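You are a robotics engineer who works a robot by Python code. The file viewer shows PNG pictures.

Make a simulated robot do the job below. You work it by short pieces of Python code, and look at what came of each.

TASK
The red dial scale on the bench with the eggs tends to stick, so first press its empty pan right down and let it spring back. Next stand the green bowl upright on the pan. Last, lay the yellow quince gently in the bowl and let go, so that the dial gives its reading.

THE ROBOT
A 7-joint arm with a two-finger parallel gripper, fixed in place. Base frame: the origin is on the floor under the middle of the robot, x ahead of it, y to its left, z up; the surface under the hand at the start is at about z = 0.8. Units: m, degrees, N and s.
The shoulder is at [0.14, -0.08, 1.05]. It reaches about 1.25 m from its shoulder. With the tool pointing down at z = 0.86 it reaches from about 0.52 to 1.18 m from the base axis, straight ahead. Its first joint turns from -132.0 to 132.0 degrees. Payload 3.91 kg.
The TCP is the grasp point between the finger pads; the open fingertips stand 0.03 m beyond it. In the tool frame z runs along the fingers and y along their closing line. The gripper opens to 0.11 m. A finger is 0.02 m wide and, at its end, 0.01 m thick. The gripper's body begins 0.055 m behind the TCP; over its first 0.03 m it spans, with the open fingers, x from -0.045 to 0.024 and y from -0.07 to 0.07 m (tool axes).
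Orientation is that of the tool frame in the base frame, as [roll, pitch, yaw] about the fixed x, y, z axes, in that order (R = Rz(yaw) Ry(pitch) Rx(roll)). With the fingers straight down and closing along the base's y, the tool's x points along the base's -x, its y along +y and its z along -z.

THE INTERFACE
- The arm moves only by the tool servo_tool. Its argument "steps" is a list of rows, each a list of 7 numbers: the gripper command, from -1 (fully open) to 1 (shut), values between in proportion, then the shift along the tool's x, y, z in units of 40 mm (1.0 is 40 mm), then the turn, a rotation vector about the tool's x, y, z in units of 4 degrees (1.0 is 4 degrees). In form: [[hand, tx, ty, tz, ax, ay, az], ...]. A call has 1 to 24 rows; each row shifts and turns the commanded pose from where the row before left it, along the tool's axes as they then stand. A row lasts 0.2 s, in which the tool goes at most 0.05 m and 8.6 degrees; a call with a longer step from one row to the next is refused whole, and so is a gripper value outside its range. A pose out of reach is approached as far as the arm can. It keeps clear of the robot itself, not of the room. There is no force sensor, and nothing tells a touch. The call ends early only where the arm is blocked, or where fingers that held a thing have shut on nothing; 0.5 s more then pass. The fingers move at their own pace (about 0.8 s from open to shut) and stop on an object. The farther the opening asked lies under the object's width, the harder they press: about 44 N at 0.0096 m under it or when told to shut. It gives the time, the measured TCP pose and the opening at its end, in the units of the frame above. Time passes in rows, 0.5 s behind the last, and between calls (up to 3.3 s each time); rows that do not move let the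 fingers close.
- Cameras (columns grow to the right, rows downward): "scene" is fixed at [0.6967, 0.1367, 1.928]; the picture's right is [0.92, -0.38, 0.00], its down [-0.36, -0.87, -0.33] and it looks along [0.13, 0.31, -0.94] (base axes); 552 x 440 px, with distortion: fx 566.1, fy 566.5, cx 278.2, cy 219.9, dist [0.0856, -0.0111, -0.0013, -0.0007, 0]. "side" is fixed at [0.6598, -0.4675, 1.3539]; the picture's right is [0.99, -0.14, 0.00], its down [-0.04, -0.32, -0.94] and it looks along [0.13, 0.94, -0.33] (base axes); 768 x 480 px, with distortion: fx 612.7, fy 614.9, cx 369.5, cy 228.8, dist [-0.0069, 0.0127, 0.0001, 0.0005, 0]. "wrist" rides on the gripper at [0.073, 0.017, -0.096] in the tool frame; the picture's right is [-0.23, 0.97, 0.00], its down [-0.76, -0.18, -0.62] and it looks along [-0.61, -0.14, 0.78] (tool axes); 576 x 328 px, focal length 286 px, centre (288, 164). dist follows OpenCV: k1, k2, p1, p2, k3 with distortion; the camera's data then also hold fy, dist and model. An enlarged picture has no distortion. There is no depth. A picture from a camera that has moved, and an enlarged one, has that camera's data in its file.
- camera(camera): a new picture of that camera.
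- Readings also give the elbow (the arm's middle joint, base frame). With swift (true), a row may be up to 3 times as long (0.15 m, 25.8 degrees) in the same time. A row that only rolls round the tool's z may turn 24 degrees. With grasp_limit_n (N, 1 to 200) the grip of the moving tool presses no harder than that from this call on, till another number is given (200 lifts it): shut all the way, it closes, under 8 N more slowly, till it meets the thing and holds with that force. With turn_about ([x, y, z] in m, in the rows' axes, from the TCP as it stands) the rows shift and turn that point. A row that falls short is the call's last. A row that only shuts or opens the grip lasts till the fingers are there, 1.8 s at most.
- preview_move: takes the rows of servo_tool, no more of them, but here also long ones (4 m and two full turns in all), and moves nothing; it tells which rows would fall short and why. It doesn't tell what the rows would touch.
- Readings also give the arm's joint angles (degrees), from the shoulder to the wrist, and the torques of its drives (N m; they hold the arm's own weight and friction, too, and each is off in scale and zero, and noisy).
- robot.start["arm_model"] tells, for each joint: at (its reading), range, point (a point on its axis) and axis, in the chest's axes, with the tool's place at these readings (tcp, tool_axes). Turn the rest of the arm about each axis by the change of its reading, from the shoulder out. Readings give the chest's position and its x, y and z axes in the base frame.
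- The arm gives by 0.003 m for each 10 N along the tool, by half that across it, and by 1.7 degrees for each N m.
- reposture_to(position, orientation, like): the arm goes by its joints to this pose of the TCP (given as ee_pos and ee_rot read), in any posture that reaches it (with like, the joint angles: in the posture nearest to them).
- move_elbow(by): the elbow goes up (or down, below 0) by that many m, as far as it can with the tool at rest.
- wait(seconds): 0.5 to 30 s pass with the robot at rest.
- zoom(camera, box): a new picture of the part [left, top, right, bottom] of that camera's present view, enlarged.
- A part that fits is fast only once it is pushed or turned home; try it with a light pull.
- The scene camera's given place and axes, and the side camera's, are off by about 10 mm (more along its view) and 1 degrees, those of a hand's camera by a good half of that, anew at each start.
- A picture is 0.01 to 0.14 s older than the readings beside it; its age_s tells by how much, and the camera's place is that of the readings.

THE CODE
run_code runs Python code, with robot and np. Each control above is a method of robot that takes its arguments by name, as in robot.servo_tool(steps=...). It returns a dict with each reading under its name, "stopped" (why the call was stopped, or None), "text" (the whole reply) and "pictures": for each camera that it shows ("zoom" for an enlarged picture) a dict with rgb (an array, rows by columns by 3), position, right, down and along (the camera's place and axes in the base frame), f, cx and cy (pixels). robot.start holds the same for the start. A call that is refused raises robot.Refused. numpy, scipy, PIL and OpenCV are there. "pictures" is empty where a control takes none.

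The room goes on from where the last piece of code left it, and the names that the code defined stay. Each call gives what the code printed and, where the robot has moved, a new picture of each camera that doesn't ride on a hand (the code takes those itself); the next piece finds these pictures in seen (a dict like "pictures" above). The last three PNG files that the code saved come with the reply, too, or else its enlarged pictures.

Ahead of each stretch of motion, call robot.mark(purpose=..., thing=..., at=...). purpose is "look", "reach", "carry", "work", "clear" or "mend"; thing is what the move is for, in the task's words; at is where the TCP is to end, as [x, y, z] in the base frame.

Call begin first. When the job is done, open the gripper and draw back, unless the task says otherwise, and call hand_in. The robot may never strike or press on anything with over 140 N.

Request:
begin()

```text
The code runs in /workdir/runs/start0.
time_s: 0.0
ee_pos: [0.5552, 0.0221, 1.221]
ee_rot: [179.9, 0.0, 180.0]
finger_gap: 0.1101
joint angles: [-10.4, -9.5, 3.0, 123.9, 0.5, 65.6, 13.2]
joint torques: [0.32, -12.13, -0.66, -15.54, 0.18, -0.01, 0.07]
elbow: [0.0949, -0.0873, 1.5894]
chest position: [0.141, 0.0006, 1.0492]
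chest axes: [[1.0, 0.0, 0.0], [0.0, 1.0, 0.0], [0.0, 0.0, 1.0]]
at 0 s; pictures: scene, side
```

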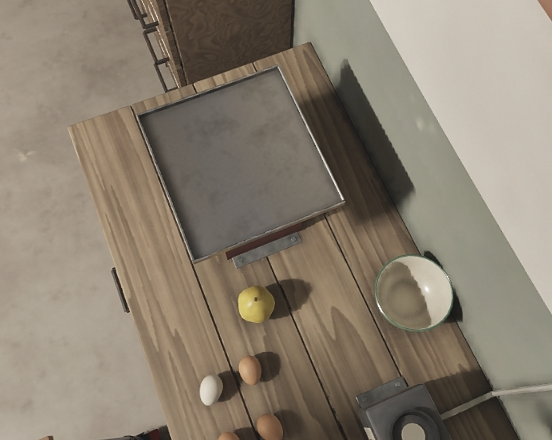

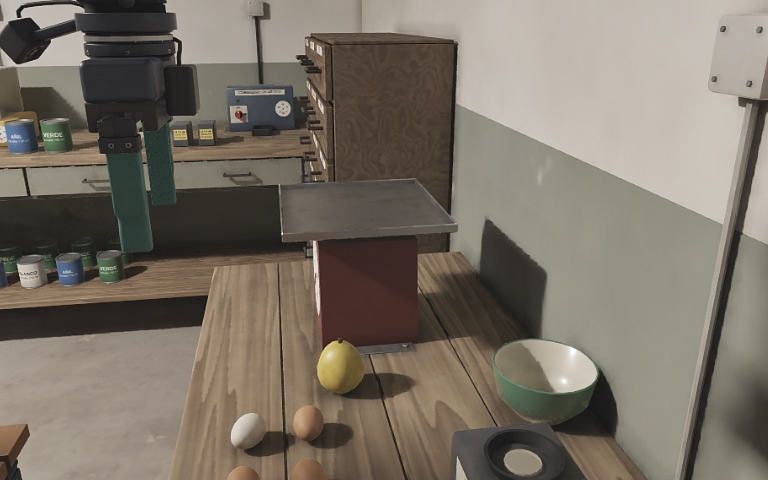

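```python
from PIL import Image
import cv2, json
print({k:v for k,v in robot.start.items() if k!='pictures'})
for k,p in robot.start['pictures'].items():
    print(k,{a:b for a,b in p.items() if a!='rgb'})
w=robot.camera(camera='wrist')
print({a:b for a,b in w['pictures']['wrist'].items() if a!='rgb'})
Image.fromarray(w['pictures']['wrist']['rgb']).resize((1152,656),Image.LANCZOS).save('w.png')
z1=robot.zoom(camera='side',box=[260,160,480,400])['pictures']['zoom']
print({a:b for a,b in z1.items() if a!='rgb'},z1['rgb'].shape)
Image.fromarray(z1['rgb']).save('z1.png')
z2=robot.zoom(camera='scene',box=[120,50,360,340])['pictures']['zoom']
print({a:b for a,b in z2.items() if a!='rgb'},z2['rgb'].shape)
Image.fromarray(z2['rgb']).save('z2.png')
```

```text
{'stopped': None, 'text': 'time_s: 0.0\nee_pos: [0.5552, 0.0221, 1.221]\nee_rot: [179.9, 0.0, 180.0]\nfinger_gap: 0.1101\njoint angles: [-10.4, -9.5, 3.0, 123.9, 0.5, 65.6, 13.2]\njoint torques: [0.32, -12.13, -0.66, -15.54, 0.18, -0.01, 0.07]\nelbow: [0.0949, -0.0873, 1.5894]\nchest position: [0.141, 0.0006, 1.0492]\nchest axes: [[1.0, 0.0, 0.0], [0.0, 1.0, 0.0], [0.0, 0.0, 1.0]]', 'time_s': 0.0, 'ee_pos': [0.5552, 0.0221, 1.221], 'ee_rot': [179.9, 0.0, 180.0], 'finger_gap': 0.1101, 'joint angles': [-10.4, -9.5, 3.0, 123.9, 0.5, 65.6, 13.2], 'joint torques': [0.32, -12.13, -0.66, -15.54, 0.18, -0.01, 0.07], 'elbow': [0.0949, -0.0873, 1.5894], 'chest position': [0.141, 0.0006, 1.0492], 'chest axes': [[1.0, 0.0, 0.0], [0.0, 1.0, 0.0], [0.0, 0.0, 1.0]], 'arm_model': {'at': [-10.44, -9.47, 3.0, 123.85, 0.54, 65.61, 13.18], 'range': [[-129.0, 129.0], [-84.0, 118.0], [-147.0, 147.0], [2.0, 147.0], [-164.0, 164.0], [-115.0, 115.0], [-172.0, 172.0]], 'point': [[0.0, -0.08, -0.1698], [0.0, -0.08, 0.0002], [-0.0263, -0.0848, 0.1602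], [-0.0448, -0.0858, 0.5409], [0.1147, -0.0481, 0.5155], [0.4157, 0.0224, 0.3753], [0.4157, 0.0224, 0.3053]], 'axis': [[0.0, 0.0, -1.0], [-0.1812, 0.9834, 0.0], [-0.1618, -0.0298, 0.9864], [-0.2318, 0.9727, -0.0087], [0.8867, 0.2076, -0.4131], [-0.228, 0.9737, 0.0], [-0.0001, -0.0001, -1.0]], 'slides': [False, False, False, False, False, False, False], 'tcp': [0.4157, 0.0224, 0.1703], 'tool_axes': [[-1.0, 0.0001, 0.0001], [0.0001, 1.0, -0.0001], [-0.0001, -0.0001, -1.0]]}}
scene {'position': array([0.6967, 0.1367, 1.928 ]), 'right': array([ 0.9244, -0.3814,  0.    ]), 'down': array([-0.36  , -0.8725, -0.3304]), 'along': array([ 0.126 ,  0.3054, -0.9438]), 'f': 566.1, 'cx': 278.2, 'cy': 219.9, 'fy': 566.5, 'dist': array([ 0.0856, -0.0111, -0.0013, -0.0007,  0.    ]), 'model': 'radial', 'age_s': 0.046}
wrist {'position': array([0.4827, 0.0393, 1.3166]), 'right': array([0.2275, 0.9737, 0.0023]), 'down': array([ 0.7613, -0.1793,  0.6231]), 'along': array([ 0.6072, -0.14  , -0.7821]), 'f': 285.7, 'cx': 288.0, 'cy': 164.0, 'age_s': 0.054}
side {'position': array([ 0.6598, -0.4675,  1.3539]), 'right': array([ 0.9906, -0.1365,  0.    ]), 'down': array([-0.0447, -0.3242, -0.9449]), 'along': array([ 0.129 ,  0.9361, -0.3272]), 'f': 612.7, 'cx': 369.5, 'cy': 228.8, 'fy': 614.9, 'dist': array([-0.0069,  0.0127,  0.0001,  0.0005,  0.    ]), 'model': 'radial', 'age_s': 0.046}
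{'position': array([0.4827, 0.0393, 1.3166]), 'right': array([0.2275, 0.9737, 0.0023]), 'down': array([ 0.7613, -0.1793,  0.6231]), 'along': array([ 0.6072, -0.14  , -0.7821]), 'f': 285.7, 'cx': 288.0, 'cy': 164.0, 'age_s': 0.054}
{'position': array([ 0.6598, -0.4675,  1.3539]), 'right': array([ 0.9906, -0.1365,  0.    ]), 'down': array([-0.0447, -0.3242, -0.9449]), 'along': array([ 0.129 ,  0.9361, -0.3272]), 'f': 1228.9, 'cx': 383.0, 'cy': 137.6, 'age_s': 0.046} (480, 768, 3)
{'position': array([0.6967, 0.1367, 1.928 ]), 'right': array([ 0.9244, -0.3814,  0.    ]), 'down': array([-0.36  , -0.8725, -0.3304]), 'along': array([ 0.126 ,  0.3054, -0.9438]), 'f': 870.9, 'cx': 333.9, 'cy': 258.8, 'age_s': 0.046} (443, 552, 3)
at 0 s; pictures: w.png, z1.png, z2.png
```

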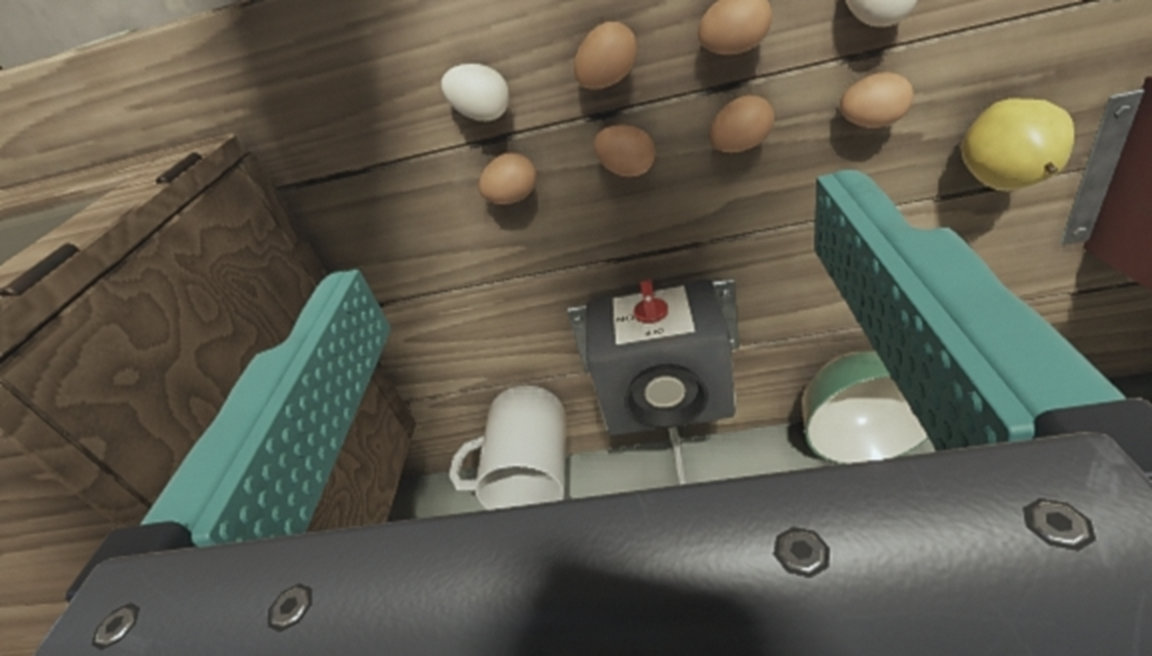

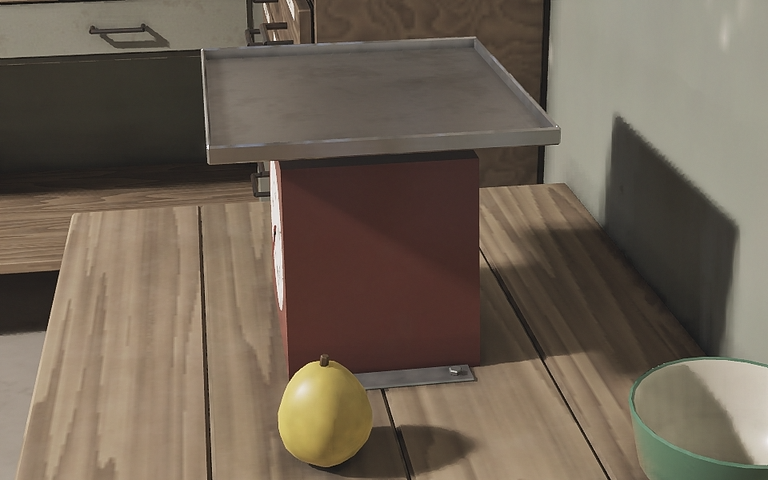

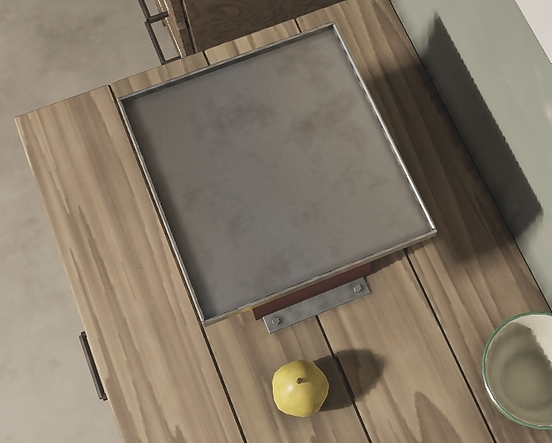

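```python
def Z(cam,box,name=None,scale=1):
    p=robot.zoom(camera=cam,box=box)['pictures']['zoom']
    if name:
        im=Image.fromarray(p['rgb'])
        if scale!=1: im=im.resize((im.width*scale,im.height*scale),Image.LANCZOS)
        im.save(name)
    print(cam,box,p['f'],p['cx'],p['cy'],p['rgb'].shape)
    return p
def ray(p,u,v):
    fx=p['f'];fy=p.get('fy',fx)
    if 'dist' in p and p['dist'] is not None:
        K=np.array([[fx,0,p['cx']],[0,fy,p['cy']],[0,0,1.]])
        x,y=cv2.undistortPoints(np.array([[[u,v]]],float),K,np.array(p['dist'],float))[0,0]
    else:
        x=(u-p['cx'])/fx;y=(v-p['cy'])/fy
    d=np.array(p['along'])+x*np.array(p['right'])+y*np.array(p['down'])
    return np.array(p['position'],float),d/np.linalg.norm(d)
def proj(p,X):
    X=np.atleast_2d(X)-np.array(p['position'])
    c=np.stack([X@np.array(p['right']),X@np.array(p['down']),X@np.array(p['along'])],1)
    fx=p['f'];fy=p.get('fy',fx)
    K=np.array([[fx,0,p['cx']],[0,fy,p['cy']],[0,0,1.]])
    d=np.array(p['dist'],float) if p.get('dist') is not None else np.zeros(5)
    return cv2.projectPoints(c,np.zeros(3),np.zeros(3),K,d)[0][:,0]
def tri(*rs):
    A=np.zeros((3,3));b=np.zeros(3)
    for o,d in rs:
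        M=np.eye(3)-np.outer(d,d);A+=M;b+=M@o
    X=np.linalg.solve(A,b)
    return X,[float(np.linalg.norm(np.cross(X-o,d))) for o,d in rs]
def onz(r,z):
    o,d=r;return o+d*(z-o[2])/d[2]
np.set_printoptions(precision=4,suppress=True)
for n,a,b in [('NL',(208,149),(203,322)),('NR',(559,128),(436,230)),('FR',(475,38),(333,23)),('FL',(202,50),(118,98)),('stem',(324,356),(299,380)),('bolt',(455,370),(357,289))]:
    print(n,*tri(ray(z1,*a),ray(z2,*b)))
zb1=Z('side',[480,320,620,440],'z1.png')
zb2=Z('scene',[360,240,470,345],'z2.png')
zq1=Z('side',[290,320,420,400],'z3.png')
```

```text
NL [0.6547 0.4103 1.044 ] [0.006359024381005991, 0.006359024381006104]
NR [0.9238 0.4103 1.049 ] [0.0048873019576739255, 0.004887301957674078]
FR [0.919  0.6952 1.0485] [0.006647577892361953, 0.006647577892361837]
FL [0.6517 0.6986 1.0442] [0.0082469117461947, 0.008246911746194662]
stem [0.7321 0.344  0.8998] [0.00493297125495686, 0.004932971254956653]
bolt [0.8521 0.4441 0.822 ] [0.0044278270312784005, 0.004427827031278212]
side [480, 320, 620, 440] 2457.8 -340.2 -364.6 (480, 768, 3)
scene [360, 240, 470, 345] 2399.8 -299.7 -84.7 (443, 552, 3)
side [290, 320, 420, 400] 3616.9 469.7 -532.1 (480, 768, 3)
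at 0 s; pictures: z1.png, z2.png, z3.png
```

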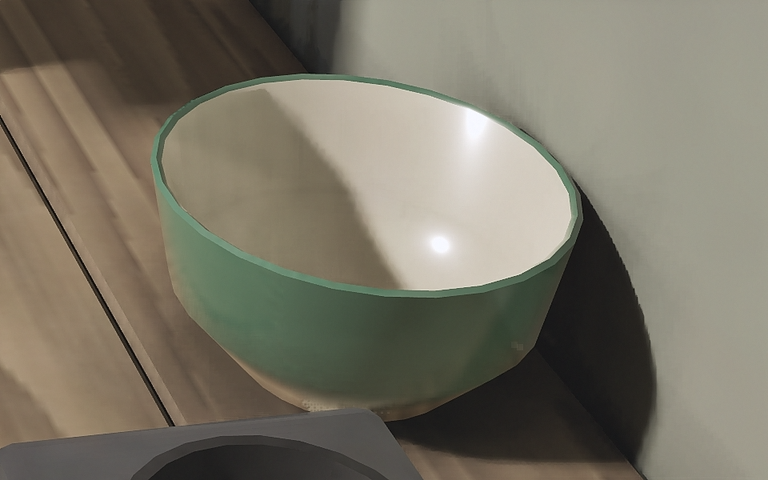

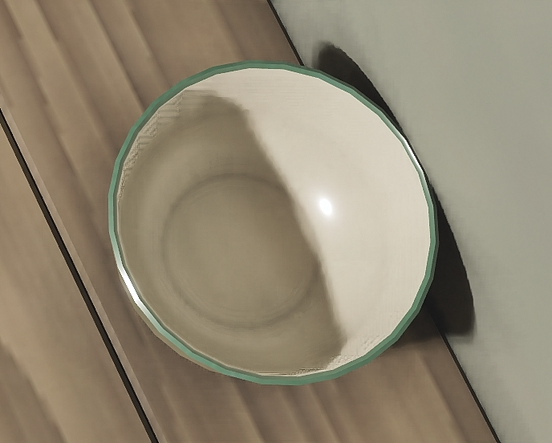

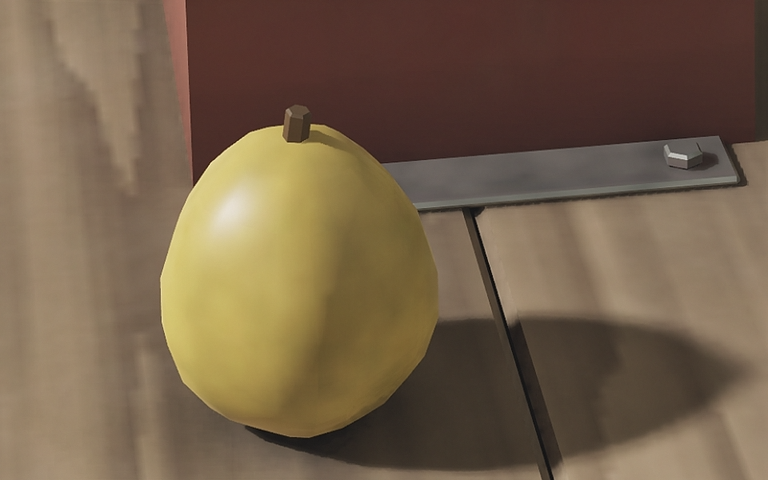

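```python
zf=Z('side',[60,120,260,270],'z1.png')
zw1=Z('wrist',[400,0,576,130],'z2.png',2)
zw2=Z('wrist',[270,125,480,245],'z3.png',2)
```

```text
side [60, 120, 260, 270] 1964.3 1056.5 348.1 (480, 768, 3)
wrist [400, 0, 576, 130] 720.9 -150.6 413.8 (328, 576, 3)
wrist [270, 125, 480, 245] 780.9 50.2 106.6 (328, 576, 3)
at 0 s; pictures: z1.png, z2.png, z3.png
```

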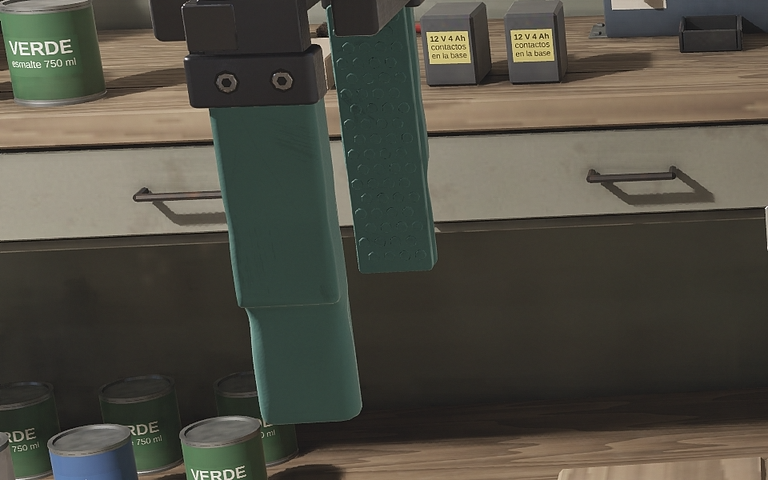

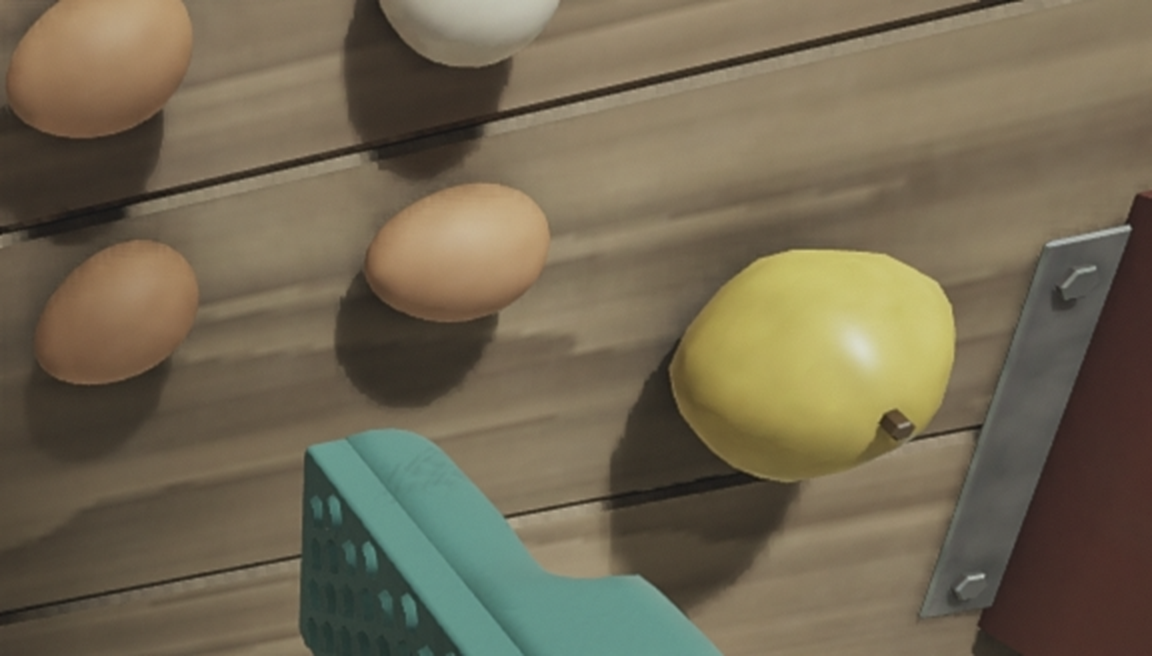

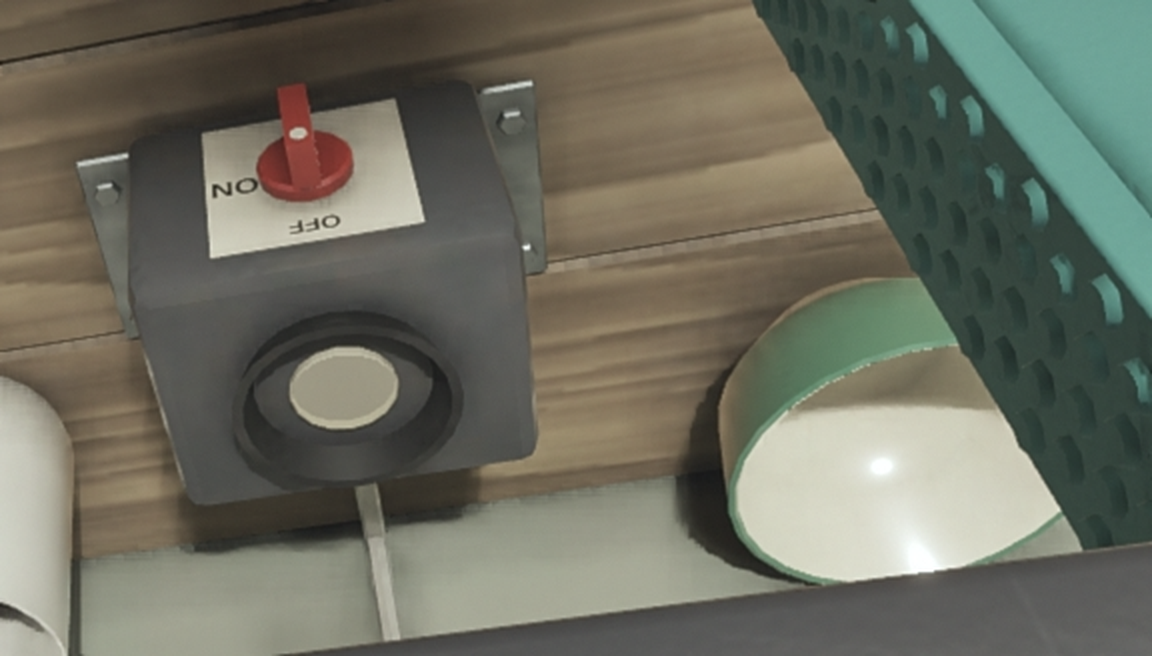

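```python
zs1=Z('scene',[180,215,320,330],'z1.png',2)
zs2=Z('scene',[180,320,460,440],'z2.png',2)
zs3=Z('side',[210,380,600,480],'z3.png',2)
```

```text
scene [180, 215, 320, 330] 2188.2 384.5 18.7 (443, 552, 3)
scene [180, 320, 460, 440] 1125.0 194.1 6.4 (443, 552, 3)
side [210, 380, 600, 480] 1205.6 314.2 -17.2 (480, 768, 3)
at 0 s; pictures: z1.png, z2.png, z3.png
```

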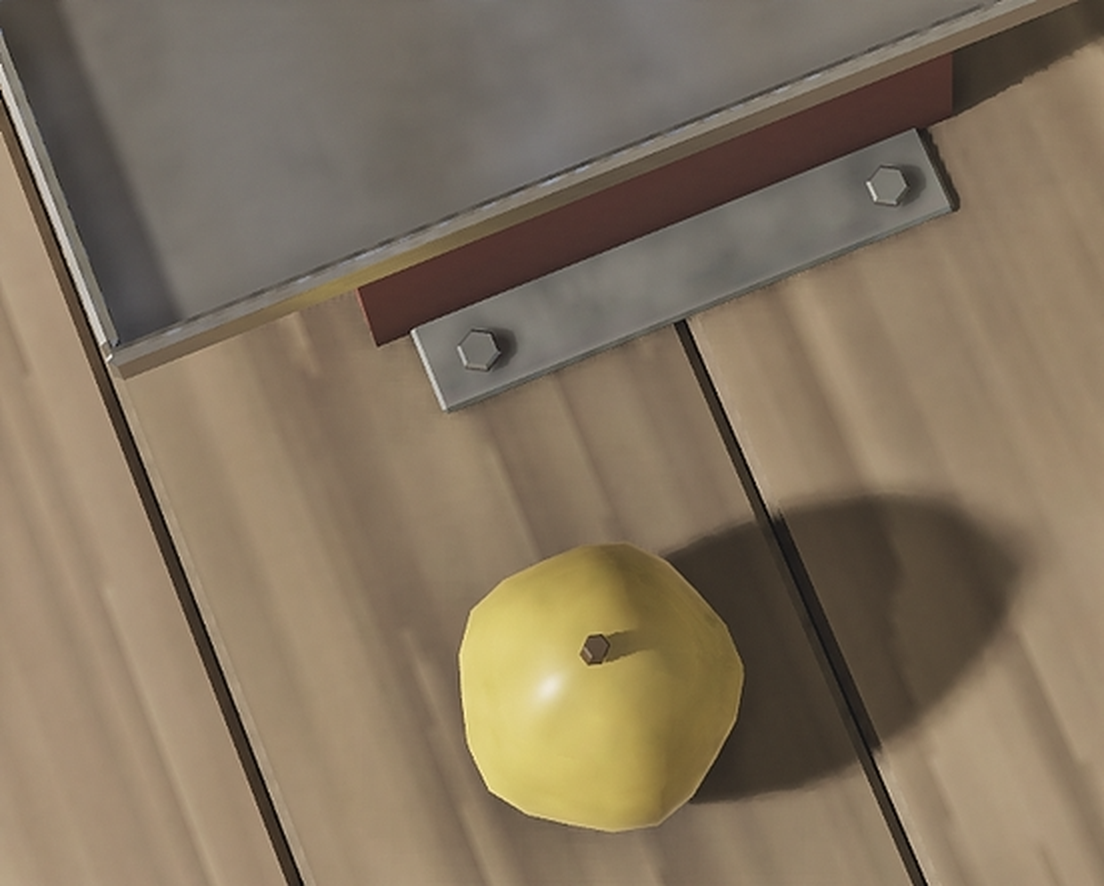

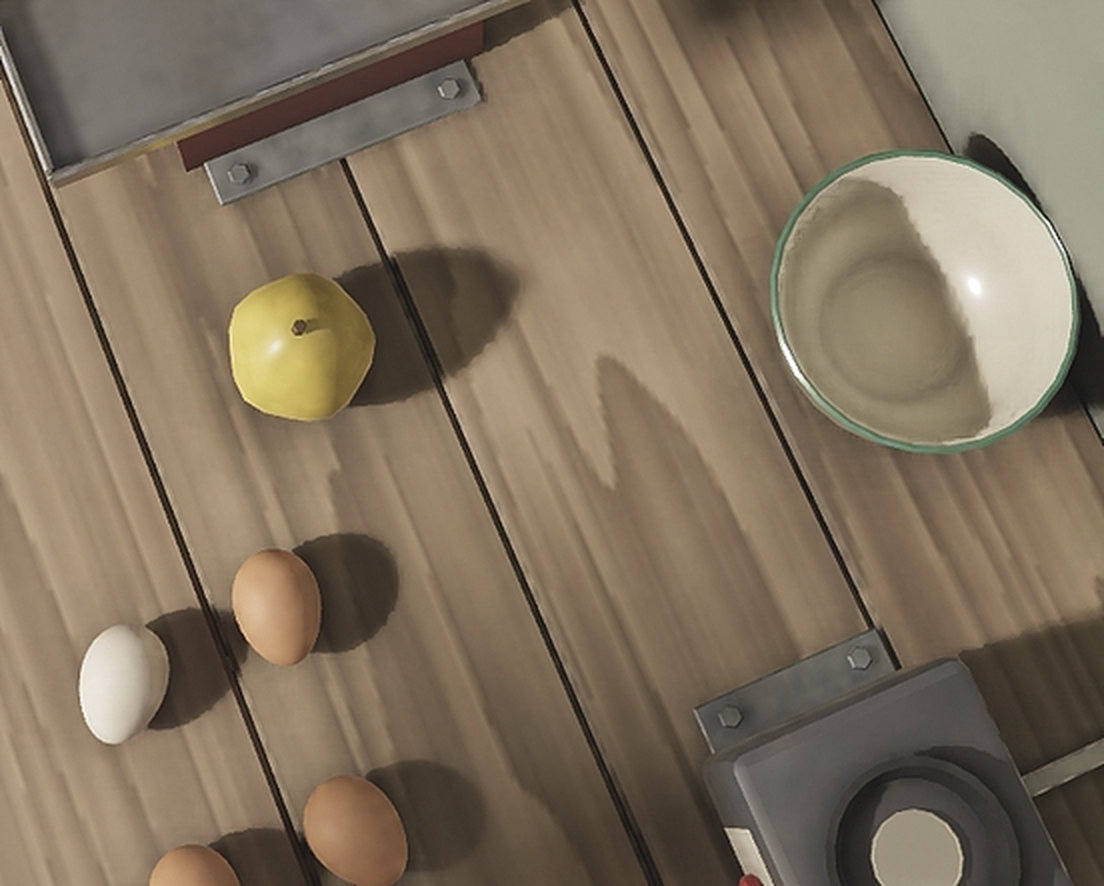

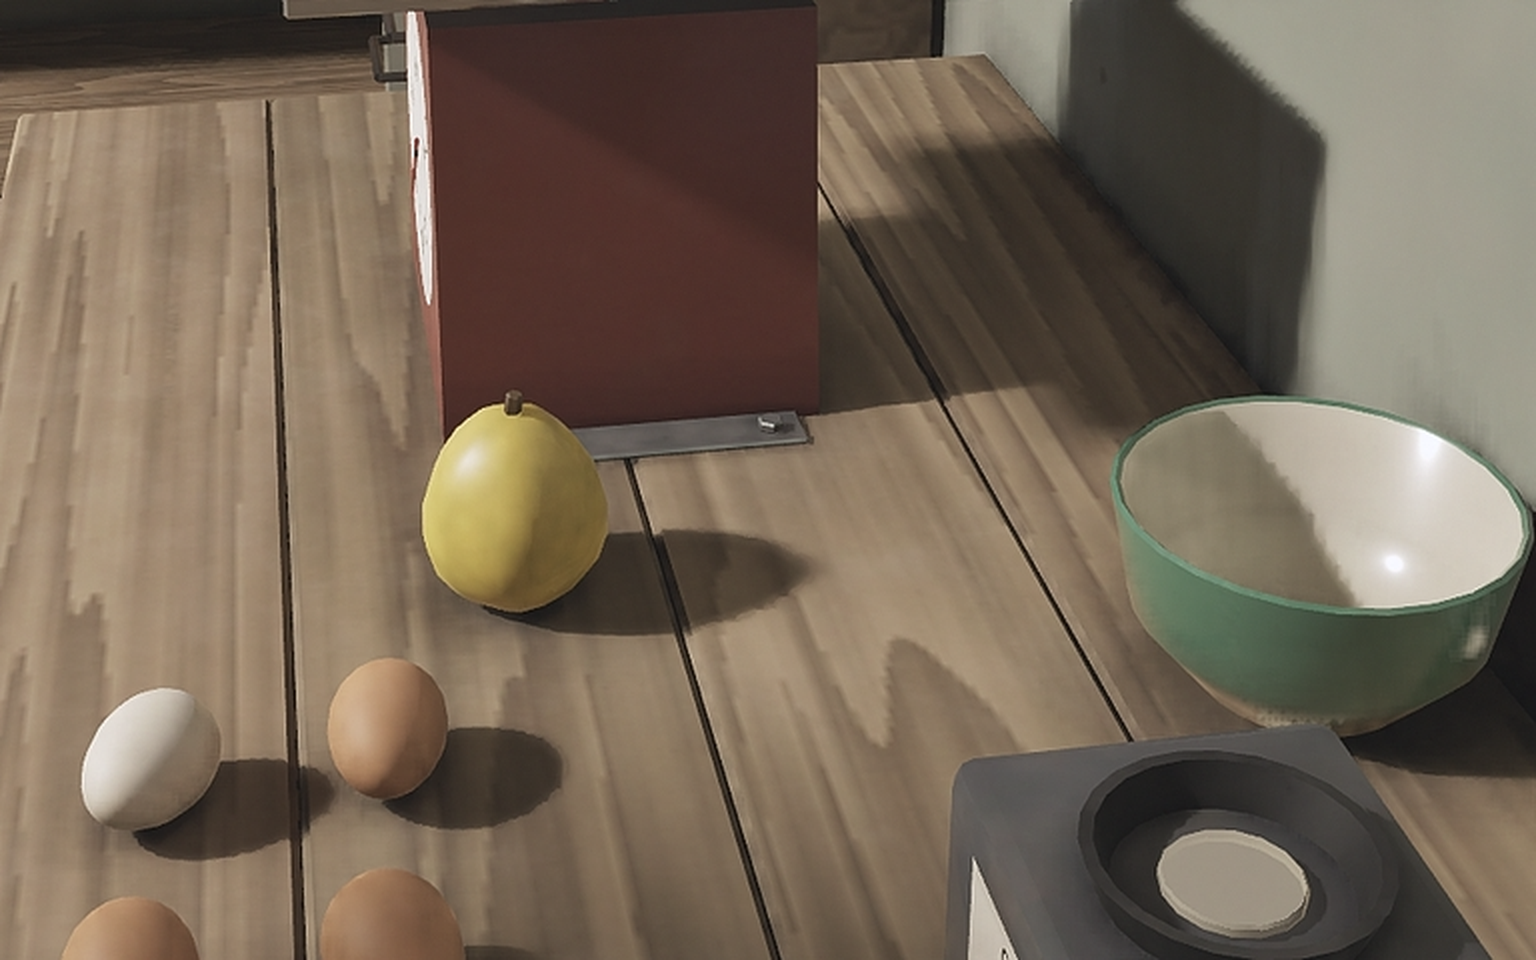

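```python
from scipy.spatial.transform import Rotation as Rot
from scipy.optimize import least_squares
def pose(r): return np.array(r['ee_pos'],float),Rot.from_euler('xyz',r['ee_rot'],degrees=True).as_matrix()
P0,R0=pose(robot.start)
W0=w['pictures']['wrist']
for t in [(0.01,0.055,0.03),(-0.01,0.055,0.03),(0.01,-0.055,0.03),(-0.01,-0.055,0.03),(0.01,-0.065,0.03),(-0.01,-0.065,0.03)]:
    X=P0+R0@np.array(t)
    print(t,proj(W0,X)*2,proj(zw1,X)*2,proj(zf,X))
zw3=Z('wrist',[130,115,230,195],'z1.png',2)
zp1=Z('side',[270,170,470,260],'z2.png',2)
zp2=Z('scene',[60,30,330,140],'z3.png',2)
```

```text
(0.01, 0.055, 0.03) [[797.85   164.5958]] [[258.5888 415.2861]] [[383.5014 284.9792]]
(-0.01, 0.055, 0.03) [[797.1905 239.3382]] [[256.9247 603.8817]] [[457.2933 282.0873]]
(0.01, -0.055, 0.03) [[356.1172 258.4913]] [[-856.0251  652.2104]] [[294.2319 428.4628]]
(-0.01, -0.055, 0.03) [[389.3669 318.7069]] [[-772.1269  804.1508]] [[385.488  424.0802]]
(0.01, -0.065, 0.03) [[320.5696 266.0474]] [[-945.7214  671.2764]] [[284.0273 444.8648]]
(-0.01, -0.065, 0.03) [[356.2249 325.1568]] [[-855.7533  820.4258]] [[377.2896 440.2923]]
wrist [130, 115, 230, 195] 1171.4 730.8 200.9 (328, 576, 3)
side [270, 170, 470, 260] 2352.9 382.1 292.8 (480, 768, 3)
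scene [60, 30, 330, 140] 1172.0 445.0 454.6 (443, 552, 3)
at 0 s; pictures: z1.png, z2.png, z3.png
```

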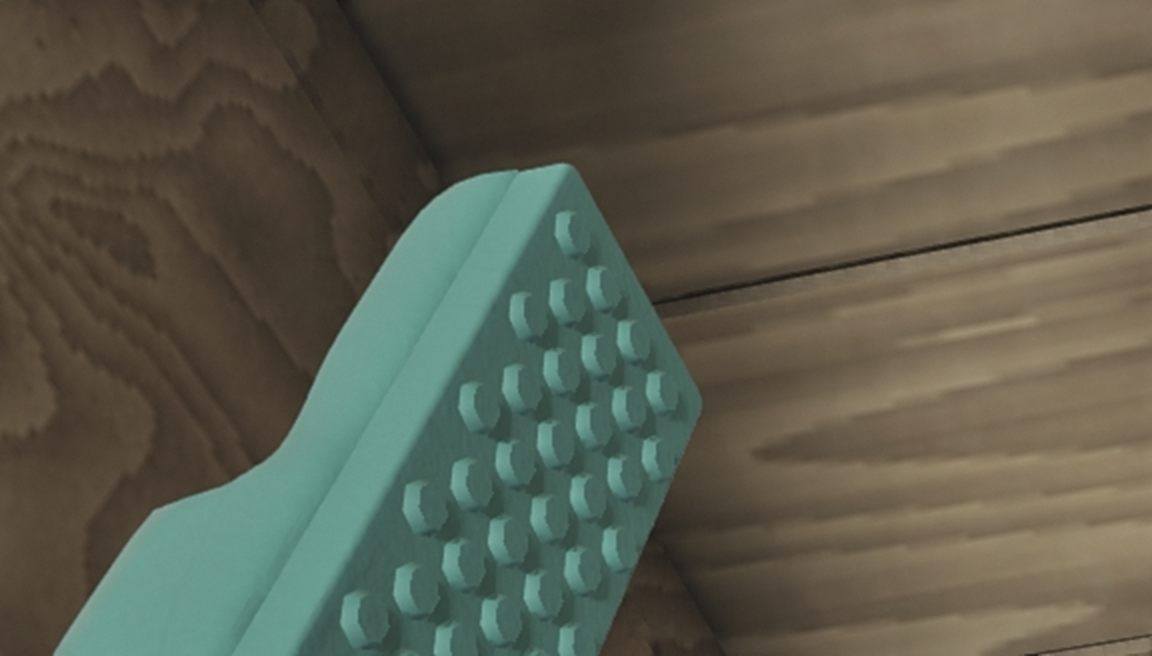

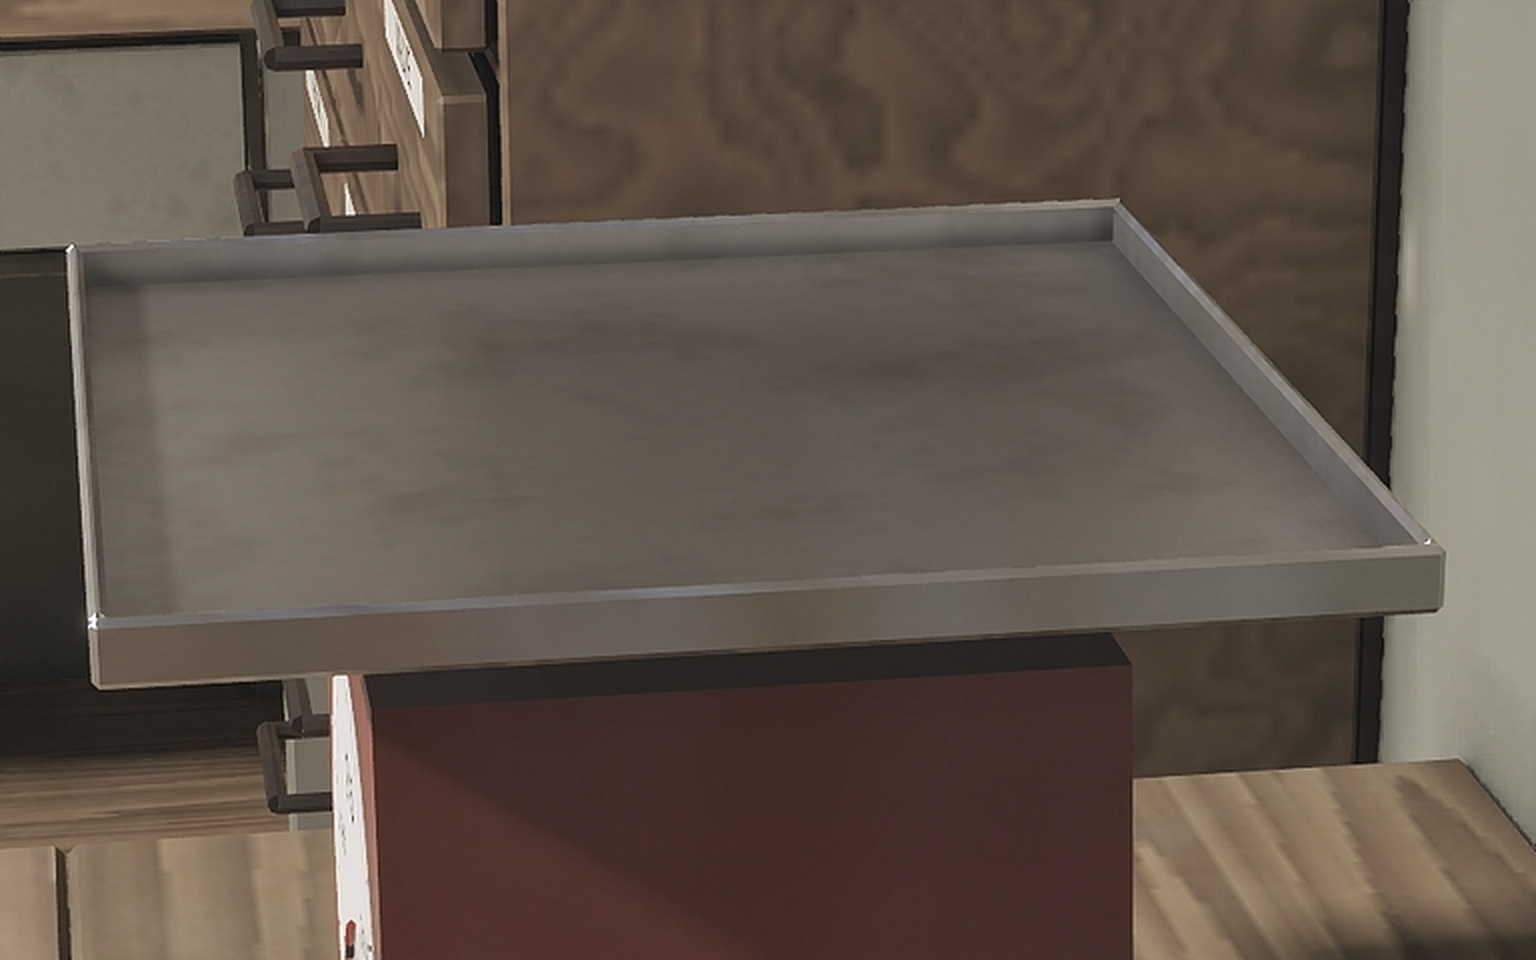

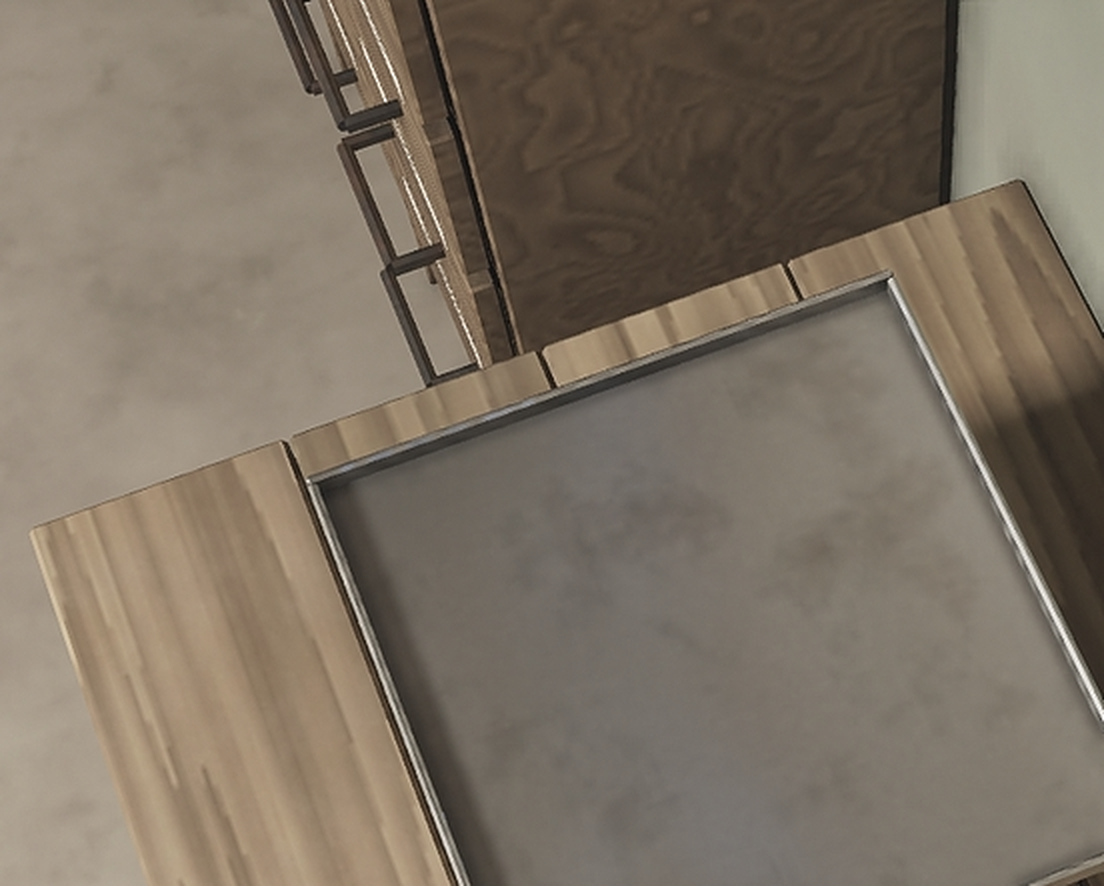

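```python
# observations: name -> list of (cam, pic, u, v, sigma px)
def o(cam,p,U,V,s=2,sig=1.5): return (cam,{k:v for k,v in p.items() if k!='rgb'},U/s,V/s,sig)
OBS={
 'stem':[o('scene',zs1,596,646),o('side',zq1,297,109,1),o('wrist',zw1,902,429)],
 'boltR':[o('scene',zs1,887,184),o('side',zq1,683,150,1),o('wrist',zw1,972,587)],
 'boltL':[o('scene',zs1,479,348),o('wrist',zw1,1080,284)],
 'flNR':[o('scene',zs1,952,207),o('side',zq1,738,177,1),o('wrist',zw1,921,616)],
 'flNL':[o('scene',zs1,446,409),o('wrist',zw1,1046,244)],
 'egg1':[o('scene',zs2,277,607,2,2),o('side',zs3,388,728,2,2),o('wrist',zw1,457,252,2,2)],
 'egg2':[o('scene',zs2,124,684,2,2),o('side',zs3,151,759,2,2)],
 'egg3':[o('scene',zs2,356,831,2,2),o('wrist',zw1,117,312,2,2)],
 'disc':[o('scene',zs2,917,856),o('side',zs3,1233,880),o('wrist',zw2,344,388)],
 'mb1':[o('scene',zs2,731,717),o('wrist',zw2,512,123)],
 'mc1':[o('scene',zs2,695,709),o('wrist',zw2,532,84)],
 'mc2':[o('scene',zs2,877,628),o('wrist',zw2,546,271)],
 'pNL':[o('scene',zs1,110,357),o('side',zp1,90,624)],
 'pNR':[o('scene',z2,437,230,1),o('side',zp1,1442,548)],
 'pFR':[o('scene',zp2,890,271),o('side',zp1,1119,200)],
 'pFL':[o('scene',zp2,306,480),o('side',zp1,68,246)],
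 'bFL':[o('scene',zp2,31,530),o('side',zs3,20,115)],
 'bFR':[o('scene',zp2,1021,180),o('side',zs3,986,55)],
 'bG1':[o('scene',zp2,286,440),o('side',zs3,269,100)],
}
KNOWN=[(P0+R0@np.array([.01,.055,.03]),o('wrist',zw1,306,446,2,3)),
       (P0+R0@np.array([-.01,.055,.03]),o('wrist',zw1,299,641,2,3)),
       (P0+R0@np.array([.01,-.055,.03]),o('wrist',zw3,571,160,2,4)),
       (P0+R0@np.array([-.01,-.055,.03]),o('wrist',zw3,705,405,2,4)),
       (P0+R0@np.array([.01,.055,.03]),o('side',zf,360,273,1,4)),
       (P0+R0@np.array([-.01,.055,.03]),o('side',zf,435,270,1,4)),
       (P0+R0@np.array([.0,-.064,.03]),o('side',zf,309,423,1,5)),
       ]
LEVEL=[['pNL','pNR','pFR','pFL'],['bFL','bFR','bG1'],['flNR','flNL','mc1','mc2'],['boltR','boltL','mb1']]
CAMS=['scene','side','wrist']
def corr(cam,p,c=None):
    c=CAL[cam] if c is None else c
    M=np.stack([p['right'],p['down'],p['along']],1)
    q=dict(p);q['position']=np.array(p['position'])+M@c[:3]
    M2=M@Rot.from_rotvec(c[3:]).as_matrix()
    q['right'],q['down'],q['along']=M2.T
    return q
def solve():
    global CAL,PTS
    names=list(OBS)
    x0=np.concatenate([np.zeros(18)]+[tri(*[ray(p,u,v) for _,p,u,v,_ in OBS[n]])[0] for n in names])
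    def res(x):
        C={c:x[6*i:6*i+6] for i,c in enumerate(CAMS)}
        X={n:x[18+3*i:21+3*i] for i,n in enumerate(names)}
        r=[]
        for c in CAMS:
            k=0.55 if c=='wrist' else 1
            r+=list(C[c][:3]/(np.array([.006,.006,.011])*k))+list(C[c][3:]/(np.radians(.6)*k))
        for n in names:
            for c,p,u,v,s in OBS[n]:
                r+=list((proj(corr(c,p,C[c]),X[n])[0]-(u,v))/s)
        for Xk,(c,p,u,v,s) in KNOWN:
            r+=list((proj(corr(c,p,C[c]),Xk)[0]-(u,v))/s)
        for L in LEVEL:
            z=np.array([X[n][2] for n in L]);r+=list((z-z.mean())/.0007)
        r.append((X['flNR'][2]-X['bG1'][2]-.003)/.0015)
        return np.array(r)
    s=least_squares(res,x0,x_scale=.01)
    CAL={c:s.x[6*i:6*i+6] for i,c in enumerate(CAMS)}
    PTS={n:s.x[18+3*i:21+3*i] for i,n in enumerate(names)}
    cov=np.sqrt(np.diag(np.linalg.inv(s.jac.T@s.jac)))
    print('cost',s.cost,len(s.fun),np.abs(s.fun).max())
    for c in CAMS: print(c,CAL[c][:3],np.degrees(CAL[c][3:]))
    for i,n in enumerate(names): print(n,PTS[n],cov[18+3*i:21+3*i])
    return s
s=solve()
```

```text
cost 7.476064939440375 133 1.7329206040520369
scene [-0.005   0.0005 -0.0093] [0.2955 0.067  0.0882]
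side [-0.0011  0.0071  0.0028] [0.215  0.6013 0.5839]
wrist [-0.0015 -0.0034  0.0044] [ 0.0446 -0.2069 -0.5719]
stem [0.7351 0.3501 0.8933] [0.0025 0.0038 0.0035]
boltR [0.8581 0.4536 0.8127] [0.0039 0.0052 0.0046]
boltL [0.74   0.4532 0.8129] [0.003  0.0051 0.0046]
flNR [0.8721 0.4423 0.8085] [0.004  0.0051 0.0046]
flNL [0.7258 0.4419 0.8085] [0.0028 0.005  0.0047]
egg1 [0.6781 0.2422 0.8268] [0.0022 0.0031 0.0045]
egg2 [0.5982 0.2362 0.8281] [0.0019 0.0037 0.0048]
egg3 [0.6743 0.1342 0.8245] [0.0027 0.0024 0.0069]
disc [0.8943 0.0322 0.9066] [0.0038 0.0019 0.0037]
mb1 [0.859  0.1126 0.8128] [0.0037 0.0024 0.0046]
mc1 [0.8454 0.1222 0.8085] [0.0036 0.0024 0.0047]
mc2 [0.9427 0.1226 0.8085] [0.0045 0.0026 0.0047]
pNL [0.6566 0.4168 1.0403] [0.002  0.0042 0.0022]
pNR [0.9312 0.4173 1.0404] [0.0042 0.0046 0.0024]
pFR [0.9297 0.7109 1.0405] [0.0048 0.0074 0.0025]
pFL [0.6553 0.7095 1.0407] [0.0028 0.0072 0.0025]
bFL [0.498  0.8878 0.8053] [0.0034 0.0101 0.0051]
bFR [1.0862 0.8898 0.8052] [0.0071 0.0105 0.0051]
bG1 [0.6431 0.8881 0.8053] [0.0036 0.0101 0.005 ]
at 0 s; pictures: none, as the robot has not moved
```

```python
def R_(cam,p,U,V,s=2): return ray(corr(cam,p),U/s,V/s)
def ony(r,y):
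    o_,d=r;return o_+d*(y-o_[1])/d[1]
print('body foot',onz(R_('side',zq1,756,140,1),.8053),onz(R_('scene',zs1,952,116),.8053),onz(R_('scene',zs1,377,345),.8053))
yb=onz(R_('side',zq1,756,140,1),.8053)[1]
print('body top',ony(R_('side',zp1,1131,665),yb),ony(R_('side',zp1,374,709),yb))
print('pan bottom',ony(R_('side',zp1,1440,611),.417),ony(R_('side',zp1,96,689),.417))
print('pan floor far',ony(R_('side',zp1,1113,239),.708),ony(R_('side',zp1,85,287),.707))
# bowl rim (outer edge)
a=[(151,160),(165,122),(192,100),(255,78),(305,73),(400,82),(490,112),(555,155),(583,205),(575,240),(530,277),(440,297),(385,297),(268,274),(215,248),(177,218)]
b=[(108,205),(127,135),(190,77),(262,61),(340,77),(395,122),(437,210),(434,268),(385,350),(295,385),(215,372),(155,331),(118,275)]
def f(x):
    return [np.linalg.norm(onz(R_('side',zb1,u,v,1),x[2])[:2]-x[:2])-x[3] for u,v in a]+[np.linalg.norm(onz(R_('scene',zb2,u,v,1),x[2])[:2]-x[:2])-x[3] for u,v in b]
sb=least_squares(f,[1,.25,.88,.08]);print('bowl',sb.x,np.abs(sb.fun).max())
B=sb.x
print('inner',[np.linalg.norm(onz(R_('scene',zb2,u,v,1),B[2])[:2]-B[:2]) for u,v in [(262,69),(429,210),(295,376),(116,207)]])
# silhouette corner points: closest approach to the axis
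def axisd(r,c):
    o_,d=r;t=((c[:2]-o_[:2])@d[:2])/(d[:2]@d[:2]);X=o_+t*d;return np.linalg.norm(X[:2]-c[:2]),X[2]
for uv in [(152,165),(173,290),(190,320),(265,385),(535,345),(515,367),(580,225)]: print(uv,axisd(R_('side',zb1,*uv,1),B))
for uv in [(165,245),(240,173),(318,250),(245,328)]: print('floor',onz(R_('scene',zb2,*uv,1),.811))
Q=PTS['stem']
for uv in [(161,290),(438,295),(185,200),(412,205),(215,155),(372,155),(182,378),(420,355)]: print('q',uv,axisd(R_('side',zq1,*uv,1),Q))
qs=np.array([onz(R_('scene',zs1,*uv),.843) for uv in [(459,668),(470,605),(505,577),(580,545),(625,543),(670,565),(725,625),(745,675),(735,725),(690,800),(660,824),(615,832),(545,820),(490,790),(466,735)]])
print(qs.mean(0))
for ang in range(0,180,15):
    d=np.array([np.cos(np.radians(ang)),np.sin(np.radians(ang))]);t=(qs[:,:2]-Q[:2])@d;print(ang,round(t.max()-t.min(),4),round((t.max()+t.min())/2,4))
print('wall',onz(R_('scene',zs2,878,5),.805),onz(R_('scene',zs2,1100,437),.805))
zg=Z('side',[0,0,260,180],'z1.png',2)
```

```text
body foot [0.8836 0.4684 0.8053] [0.8829 0.4669 0.8053] [0.7151 0.4664 0.8053]
body top [0.8784 0.4684 0.9999] [0.7147 0.4684 0.9999]
pan bottom [0.9313 0.417  1.0269] [0.6569 0.417  1.0265]
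pan floor far [0.9275 0.708  1.0309] [0.6592 0.707  1.0307]
bowl [1.0164 0.251  0.8802 0.0743] 0.0019227199361627756
inner [np.float64(0.06981669807673879), np.float64(0.0705494348381764), np.float64(0.06968632565099545), np.float64(0.06989806652242683)]
(152, 165) (np.float64(0.07269999195804944), np.float64(0.8759513098607631))
(173, 290) (np.float64(0.06216332917251612), np.float64(0.8242987167294274))
(190, 320) (np.float64(0.05529138955055271), np.float64(0.8121341540997178))
(265, 385) (np.float64(0.026632138837987006), np.float64(0.787952256510496))
(535, 345) (np.float64(0.06413586591635978), np.float64(0.8270581016189635))
(515, 367) (np.float64(0.05849817144480089), np.float64(0.8161549183355695))
(580, 225) (np.float64(0.0735721889697199), np.float64(0.8785211674859053))
floor [0.9849 0.2672 0.811 ]
floor [1.0336 0.2848 0.811 ]
floor [1.0509 0.2372 0.811 ]
floor [1.0021 0.2174 0.811 ]
q (161, 290) (np.float64(0.03628651834426103), np.float64(0.8431166390125334))
q (438, 295) (np.float64(0.035423227906865924), np.float64(0.8386127229505297))
q (185, 200) (np.float64(0.02927453276673254), np.float64(0.8689279313847926))
q (412, 205) (np.float64(0.02896928711748724), np.float64(0.865148810994729))
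q (215, 155) (np.float64(0.021230414729112454), np.float64(0.8813786970032913))
q (372, 155) (np.float64(0.018888343103992976), np.float64(0.8797627065337099))
q (182, 378) (np.float64(0.031721008843811786), np.float64(0.8163702939933455))
q (420, 355) (np.float64(0.03055290640517973), np.float64(0.8205776044596632))
[0.7341 0.3504 0.843 ]
0 0.0707 -0.0008
15 0.0719 -0.0019
30 0.0725 -0.0012
45 0.0724 0.0
60 0.073 0.0009
75 0.0735 0.0003
90 0.0735 -0.0006
105 0.074 0.0007
120 0.0746 0.0024
135 0.0738 0.0024
150 0.0718 0.0007
165 0.0714 -0.0003
wall [1.0892 0.4109 0.805 ] [1.0883 0.1626 0.805 ]
side [0, 0, 260, 180] 1637.4 1024.9 610.0 (480, 768, 3)
at 0 s; pictures: z1.png
```

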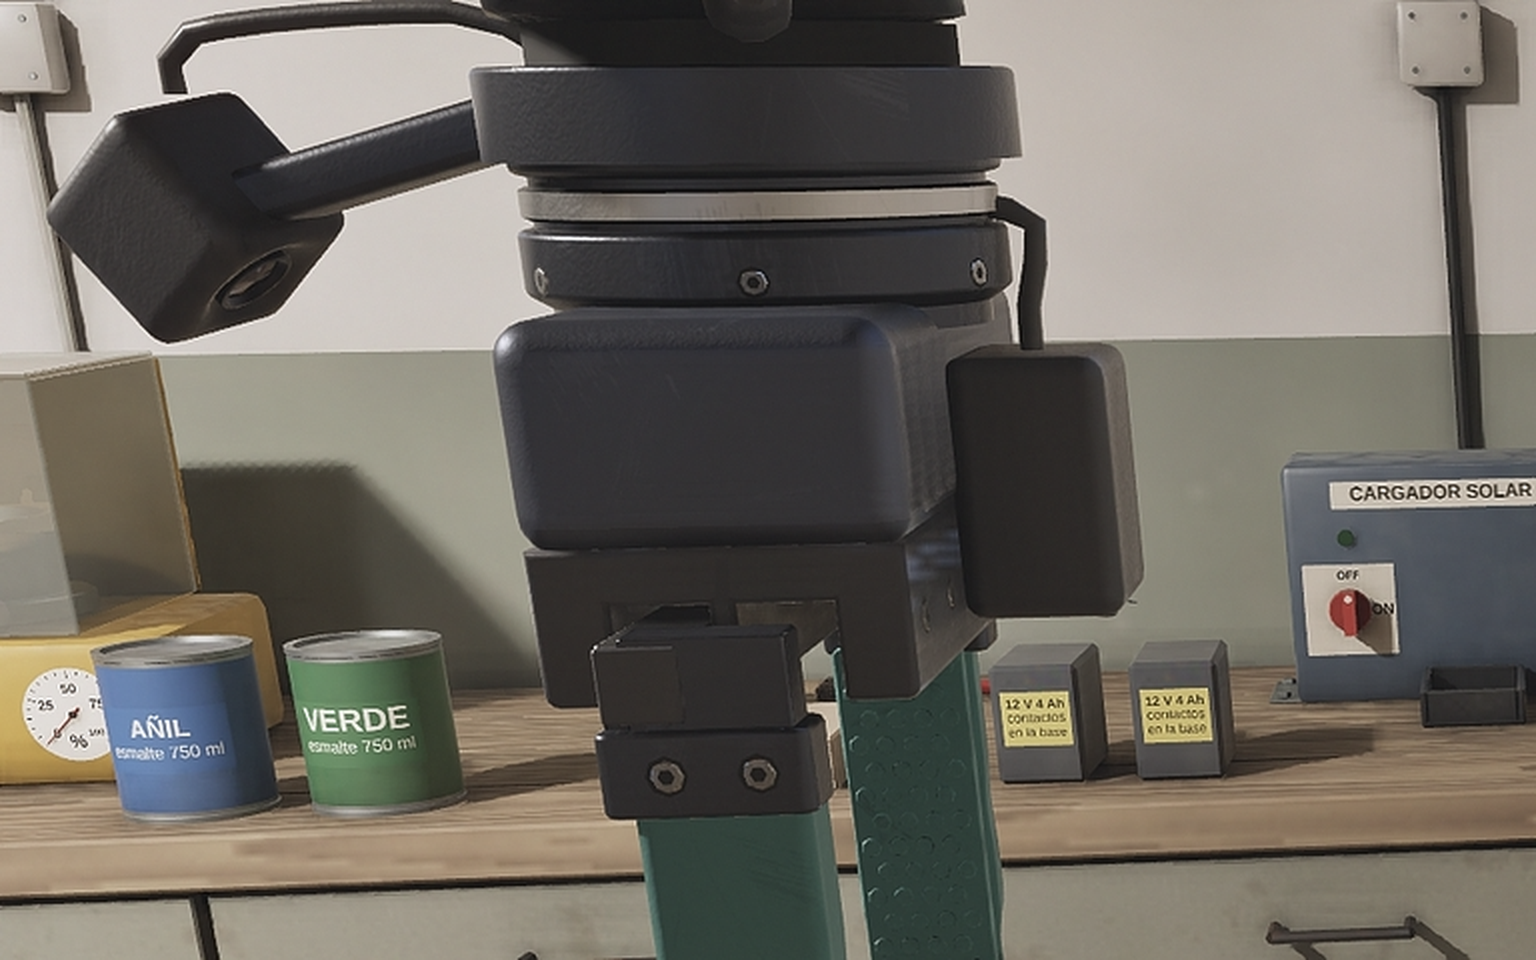

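```python
from scipy.spatial.transform import Slerp
RD=np.diag([-1.,1,-1])
def Rz(a): return Rot.from_euler('z',a,degrees=True).as_matrix()
def Rx(a): return Rot.from_euler('x',a,degrees=True).as_matrix()
def Ry(a): return Rot.from_euler('y',a,degrees=True).as_matrix()
def G(gap): return float(np.clip(1-2*gap/0.11,-1,1))
def bez(ps,n=400):
    ps=[np.array(p,float) for p in ps];t=np.linspace(0,1,n)[:,None]
    from math import comb
    m=len(ps)-1
    return sum(comb(m,i)*(1-t)**(m-i)*t**i*ps[i] for i in range(m+1))
def plan(curve,Ra,Rb,grip,n=None,vmax=.046,rspan=(0,1),ramp=(2,3)):
    s=np.r_[0,np.cumsum(np.linalg.norm(np.diff(curve,axis=0),axis=1))];L=s[-1]
    sl=Slerp([0,1],Rot.from_matrix([Ra,Rb]))
    for N in ([n] if n else range(1,60)):
        v=np.array([min(1,(i+1)/(ramp[0]+1),(N-i)/(ramp[1]+1)) for i in range(N)])
        f=np.r_[0,np.cumsum(v)/v.sum()]
        P=np.stack([np.interp(f*L,s,curve[:,k]) for k in range(3)],1)
        Rs=sl(np.clip((f-rspan[0])/(rspan[1]-rspan[0]),0,1)).as_matrix()
        rows=[]
        for i in range(N):
            d=Rs[i].T@(P[i+1]-P[i]);a=np.degrees(Rot.from_matrix(Rs[i].T@Rs[i+1]).as_rotvec())
            g=grip(f[i+1]) if callable(grip) else grip
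            rows.append([float(g)]+[float(x) for x in d/.04]+[float(x) for x in a/4])
        A=np.array(rows)
        if n or (np.linalg.norm(A[:,1:4],axis=1).max()*.04<=vmax and np.linalg.norm(A[:,4:],axis=1).max()*4<=8): return rows
def show(r):
    print({k:r[k] for k in ['stopped','time_s','ee_pos','ee_rot','finger_gap','joint angles','joint torques','elbow']})
RP=Rz(90)@RD
T=np.array([.793,.563,1.078])
rows=plan(bez([P0,[.70,.35,1.20],[.793,.563,1.17],T]),R0,RP,1,rspan=(0,.92))
print(len(rows));pv=robot.preview_move(steps=rows);print(pv['text'])
```

```text
17
every row is in reach
at 0 s; pictures: scene, side
```

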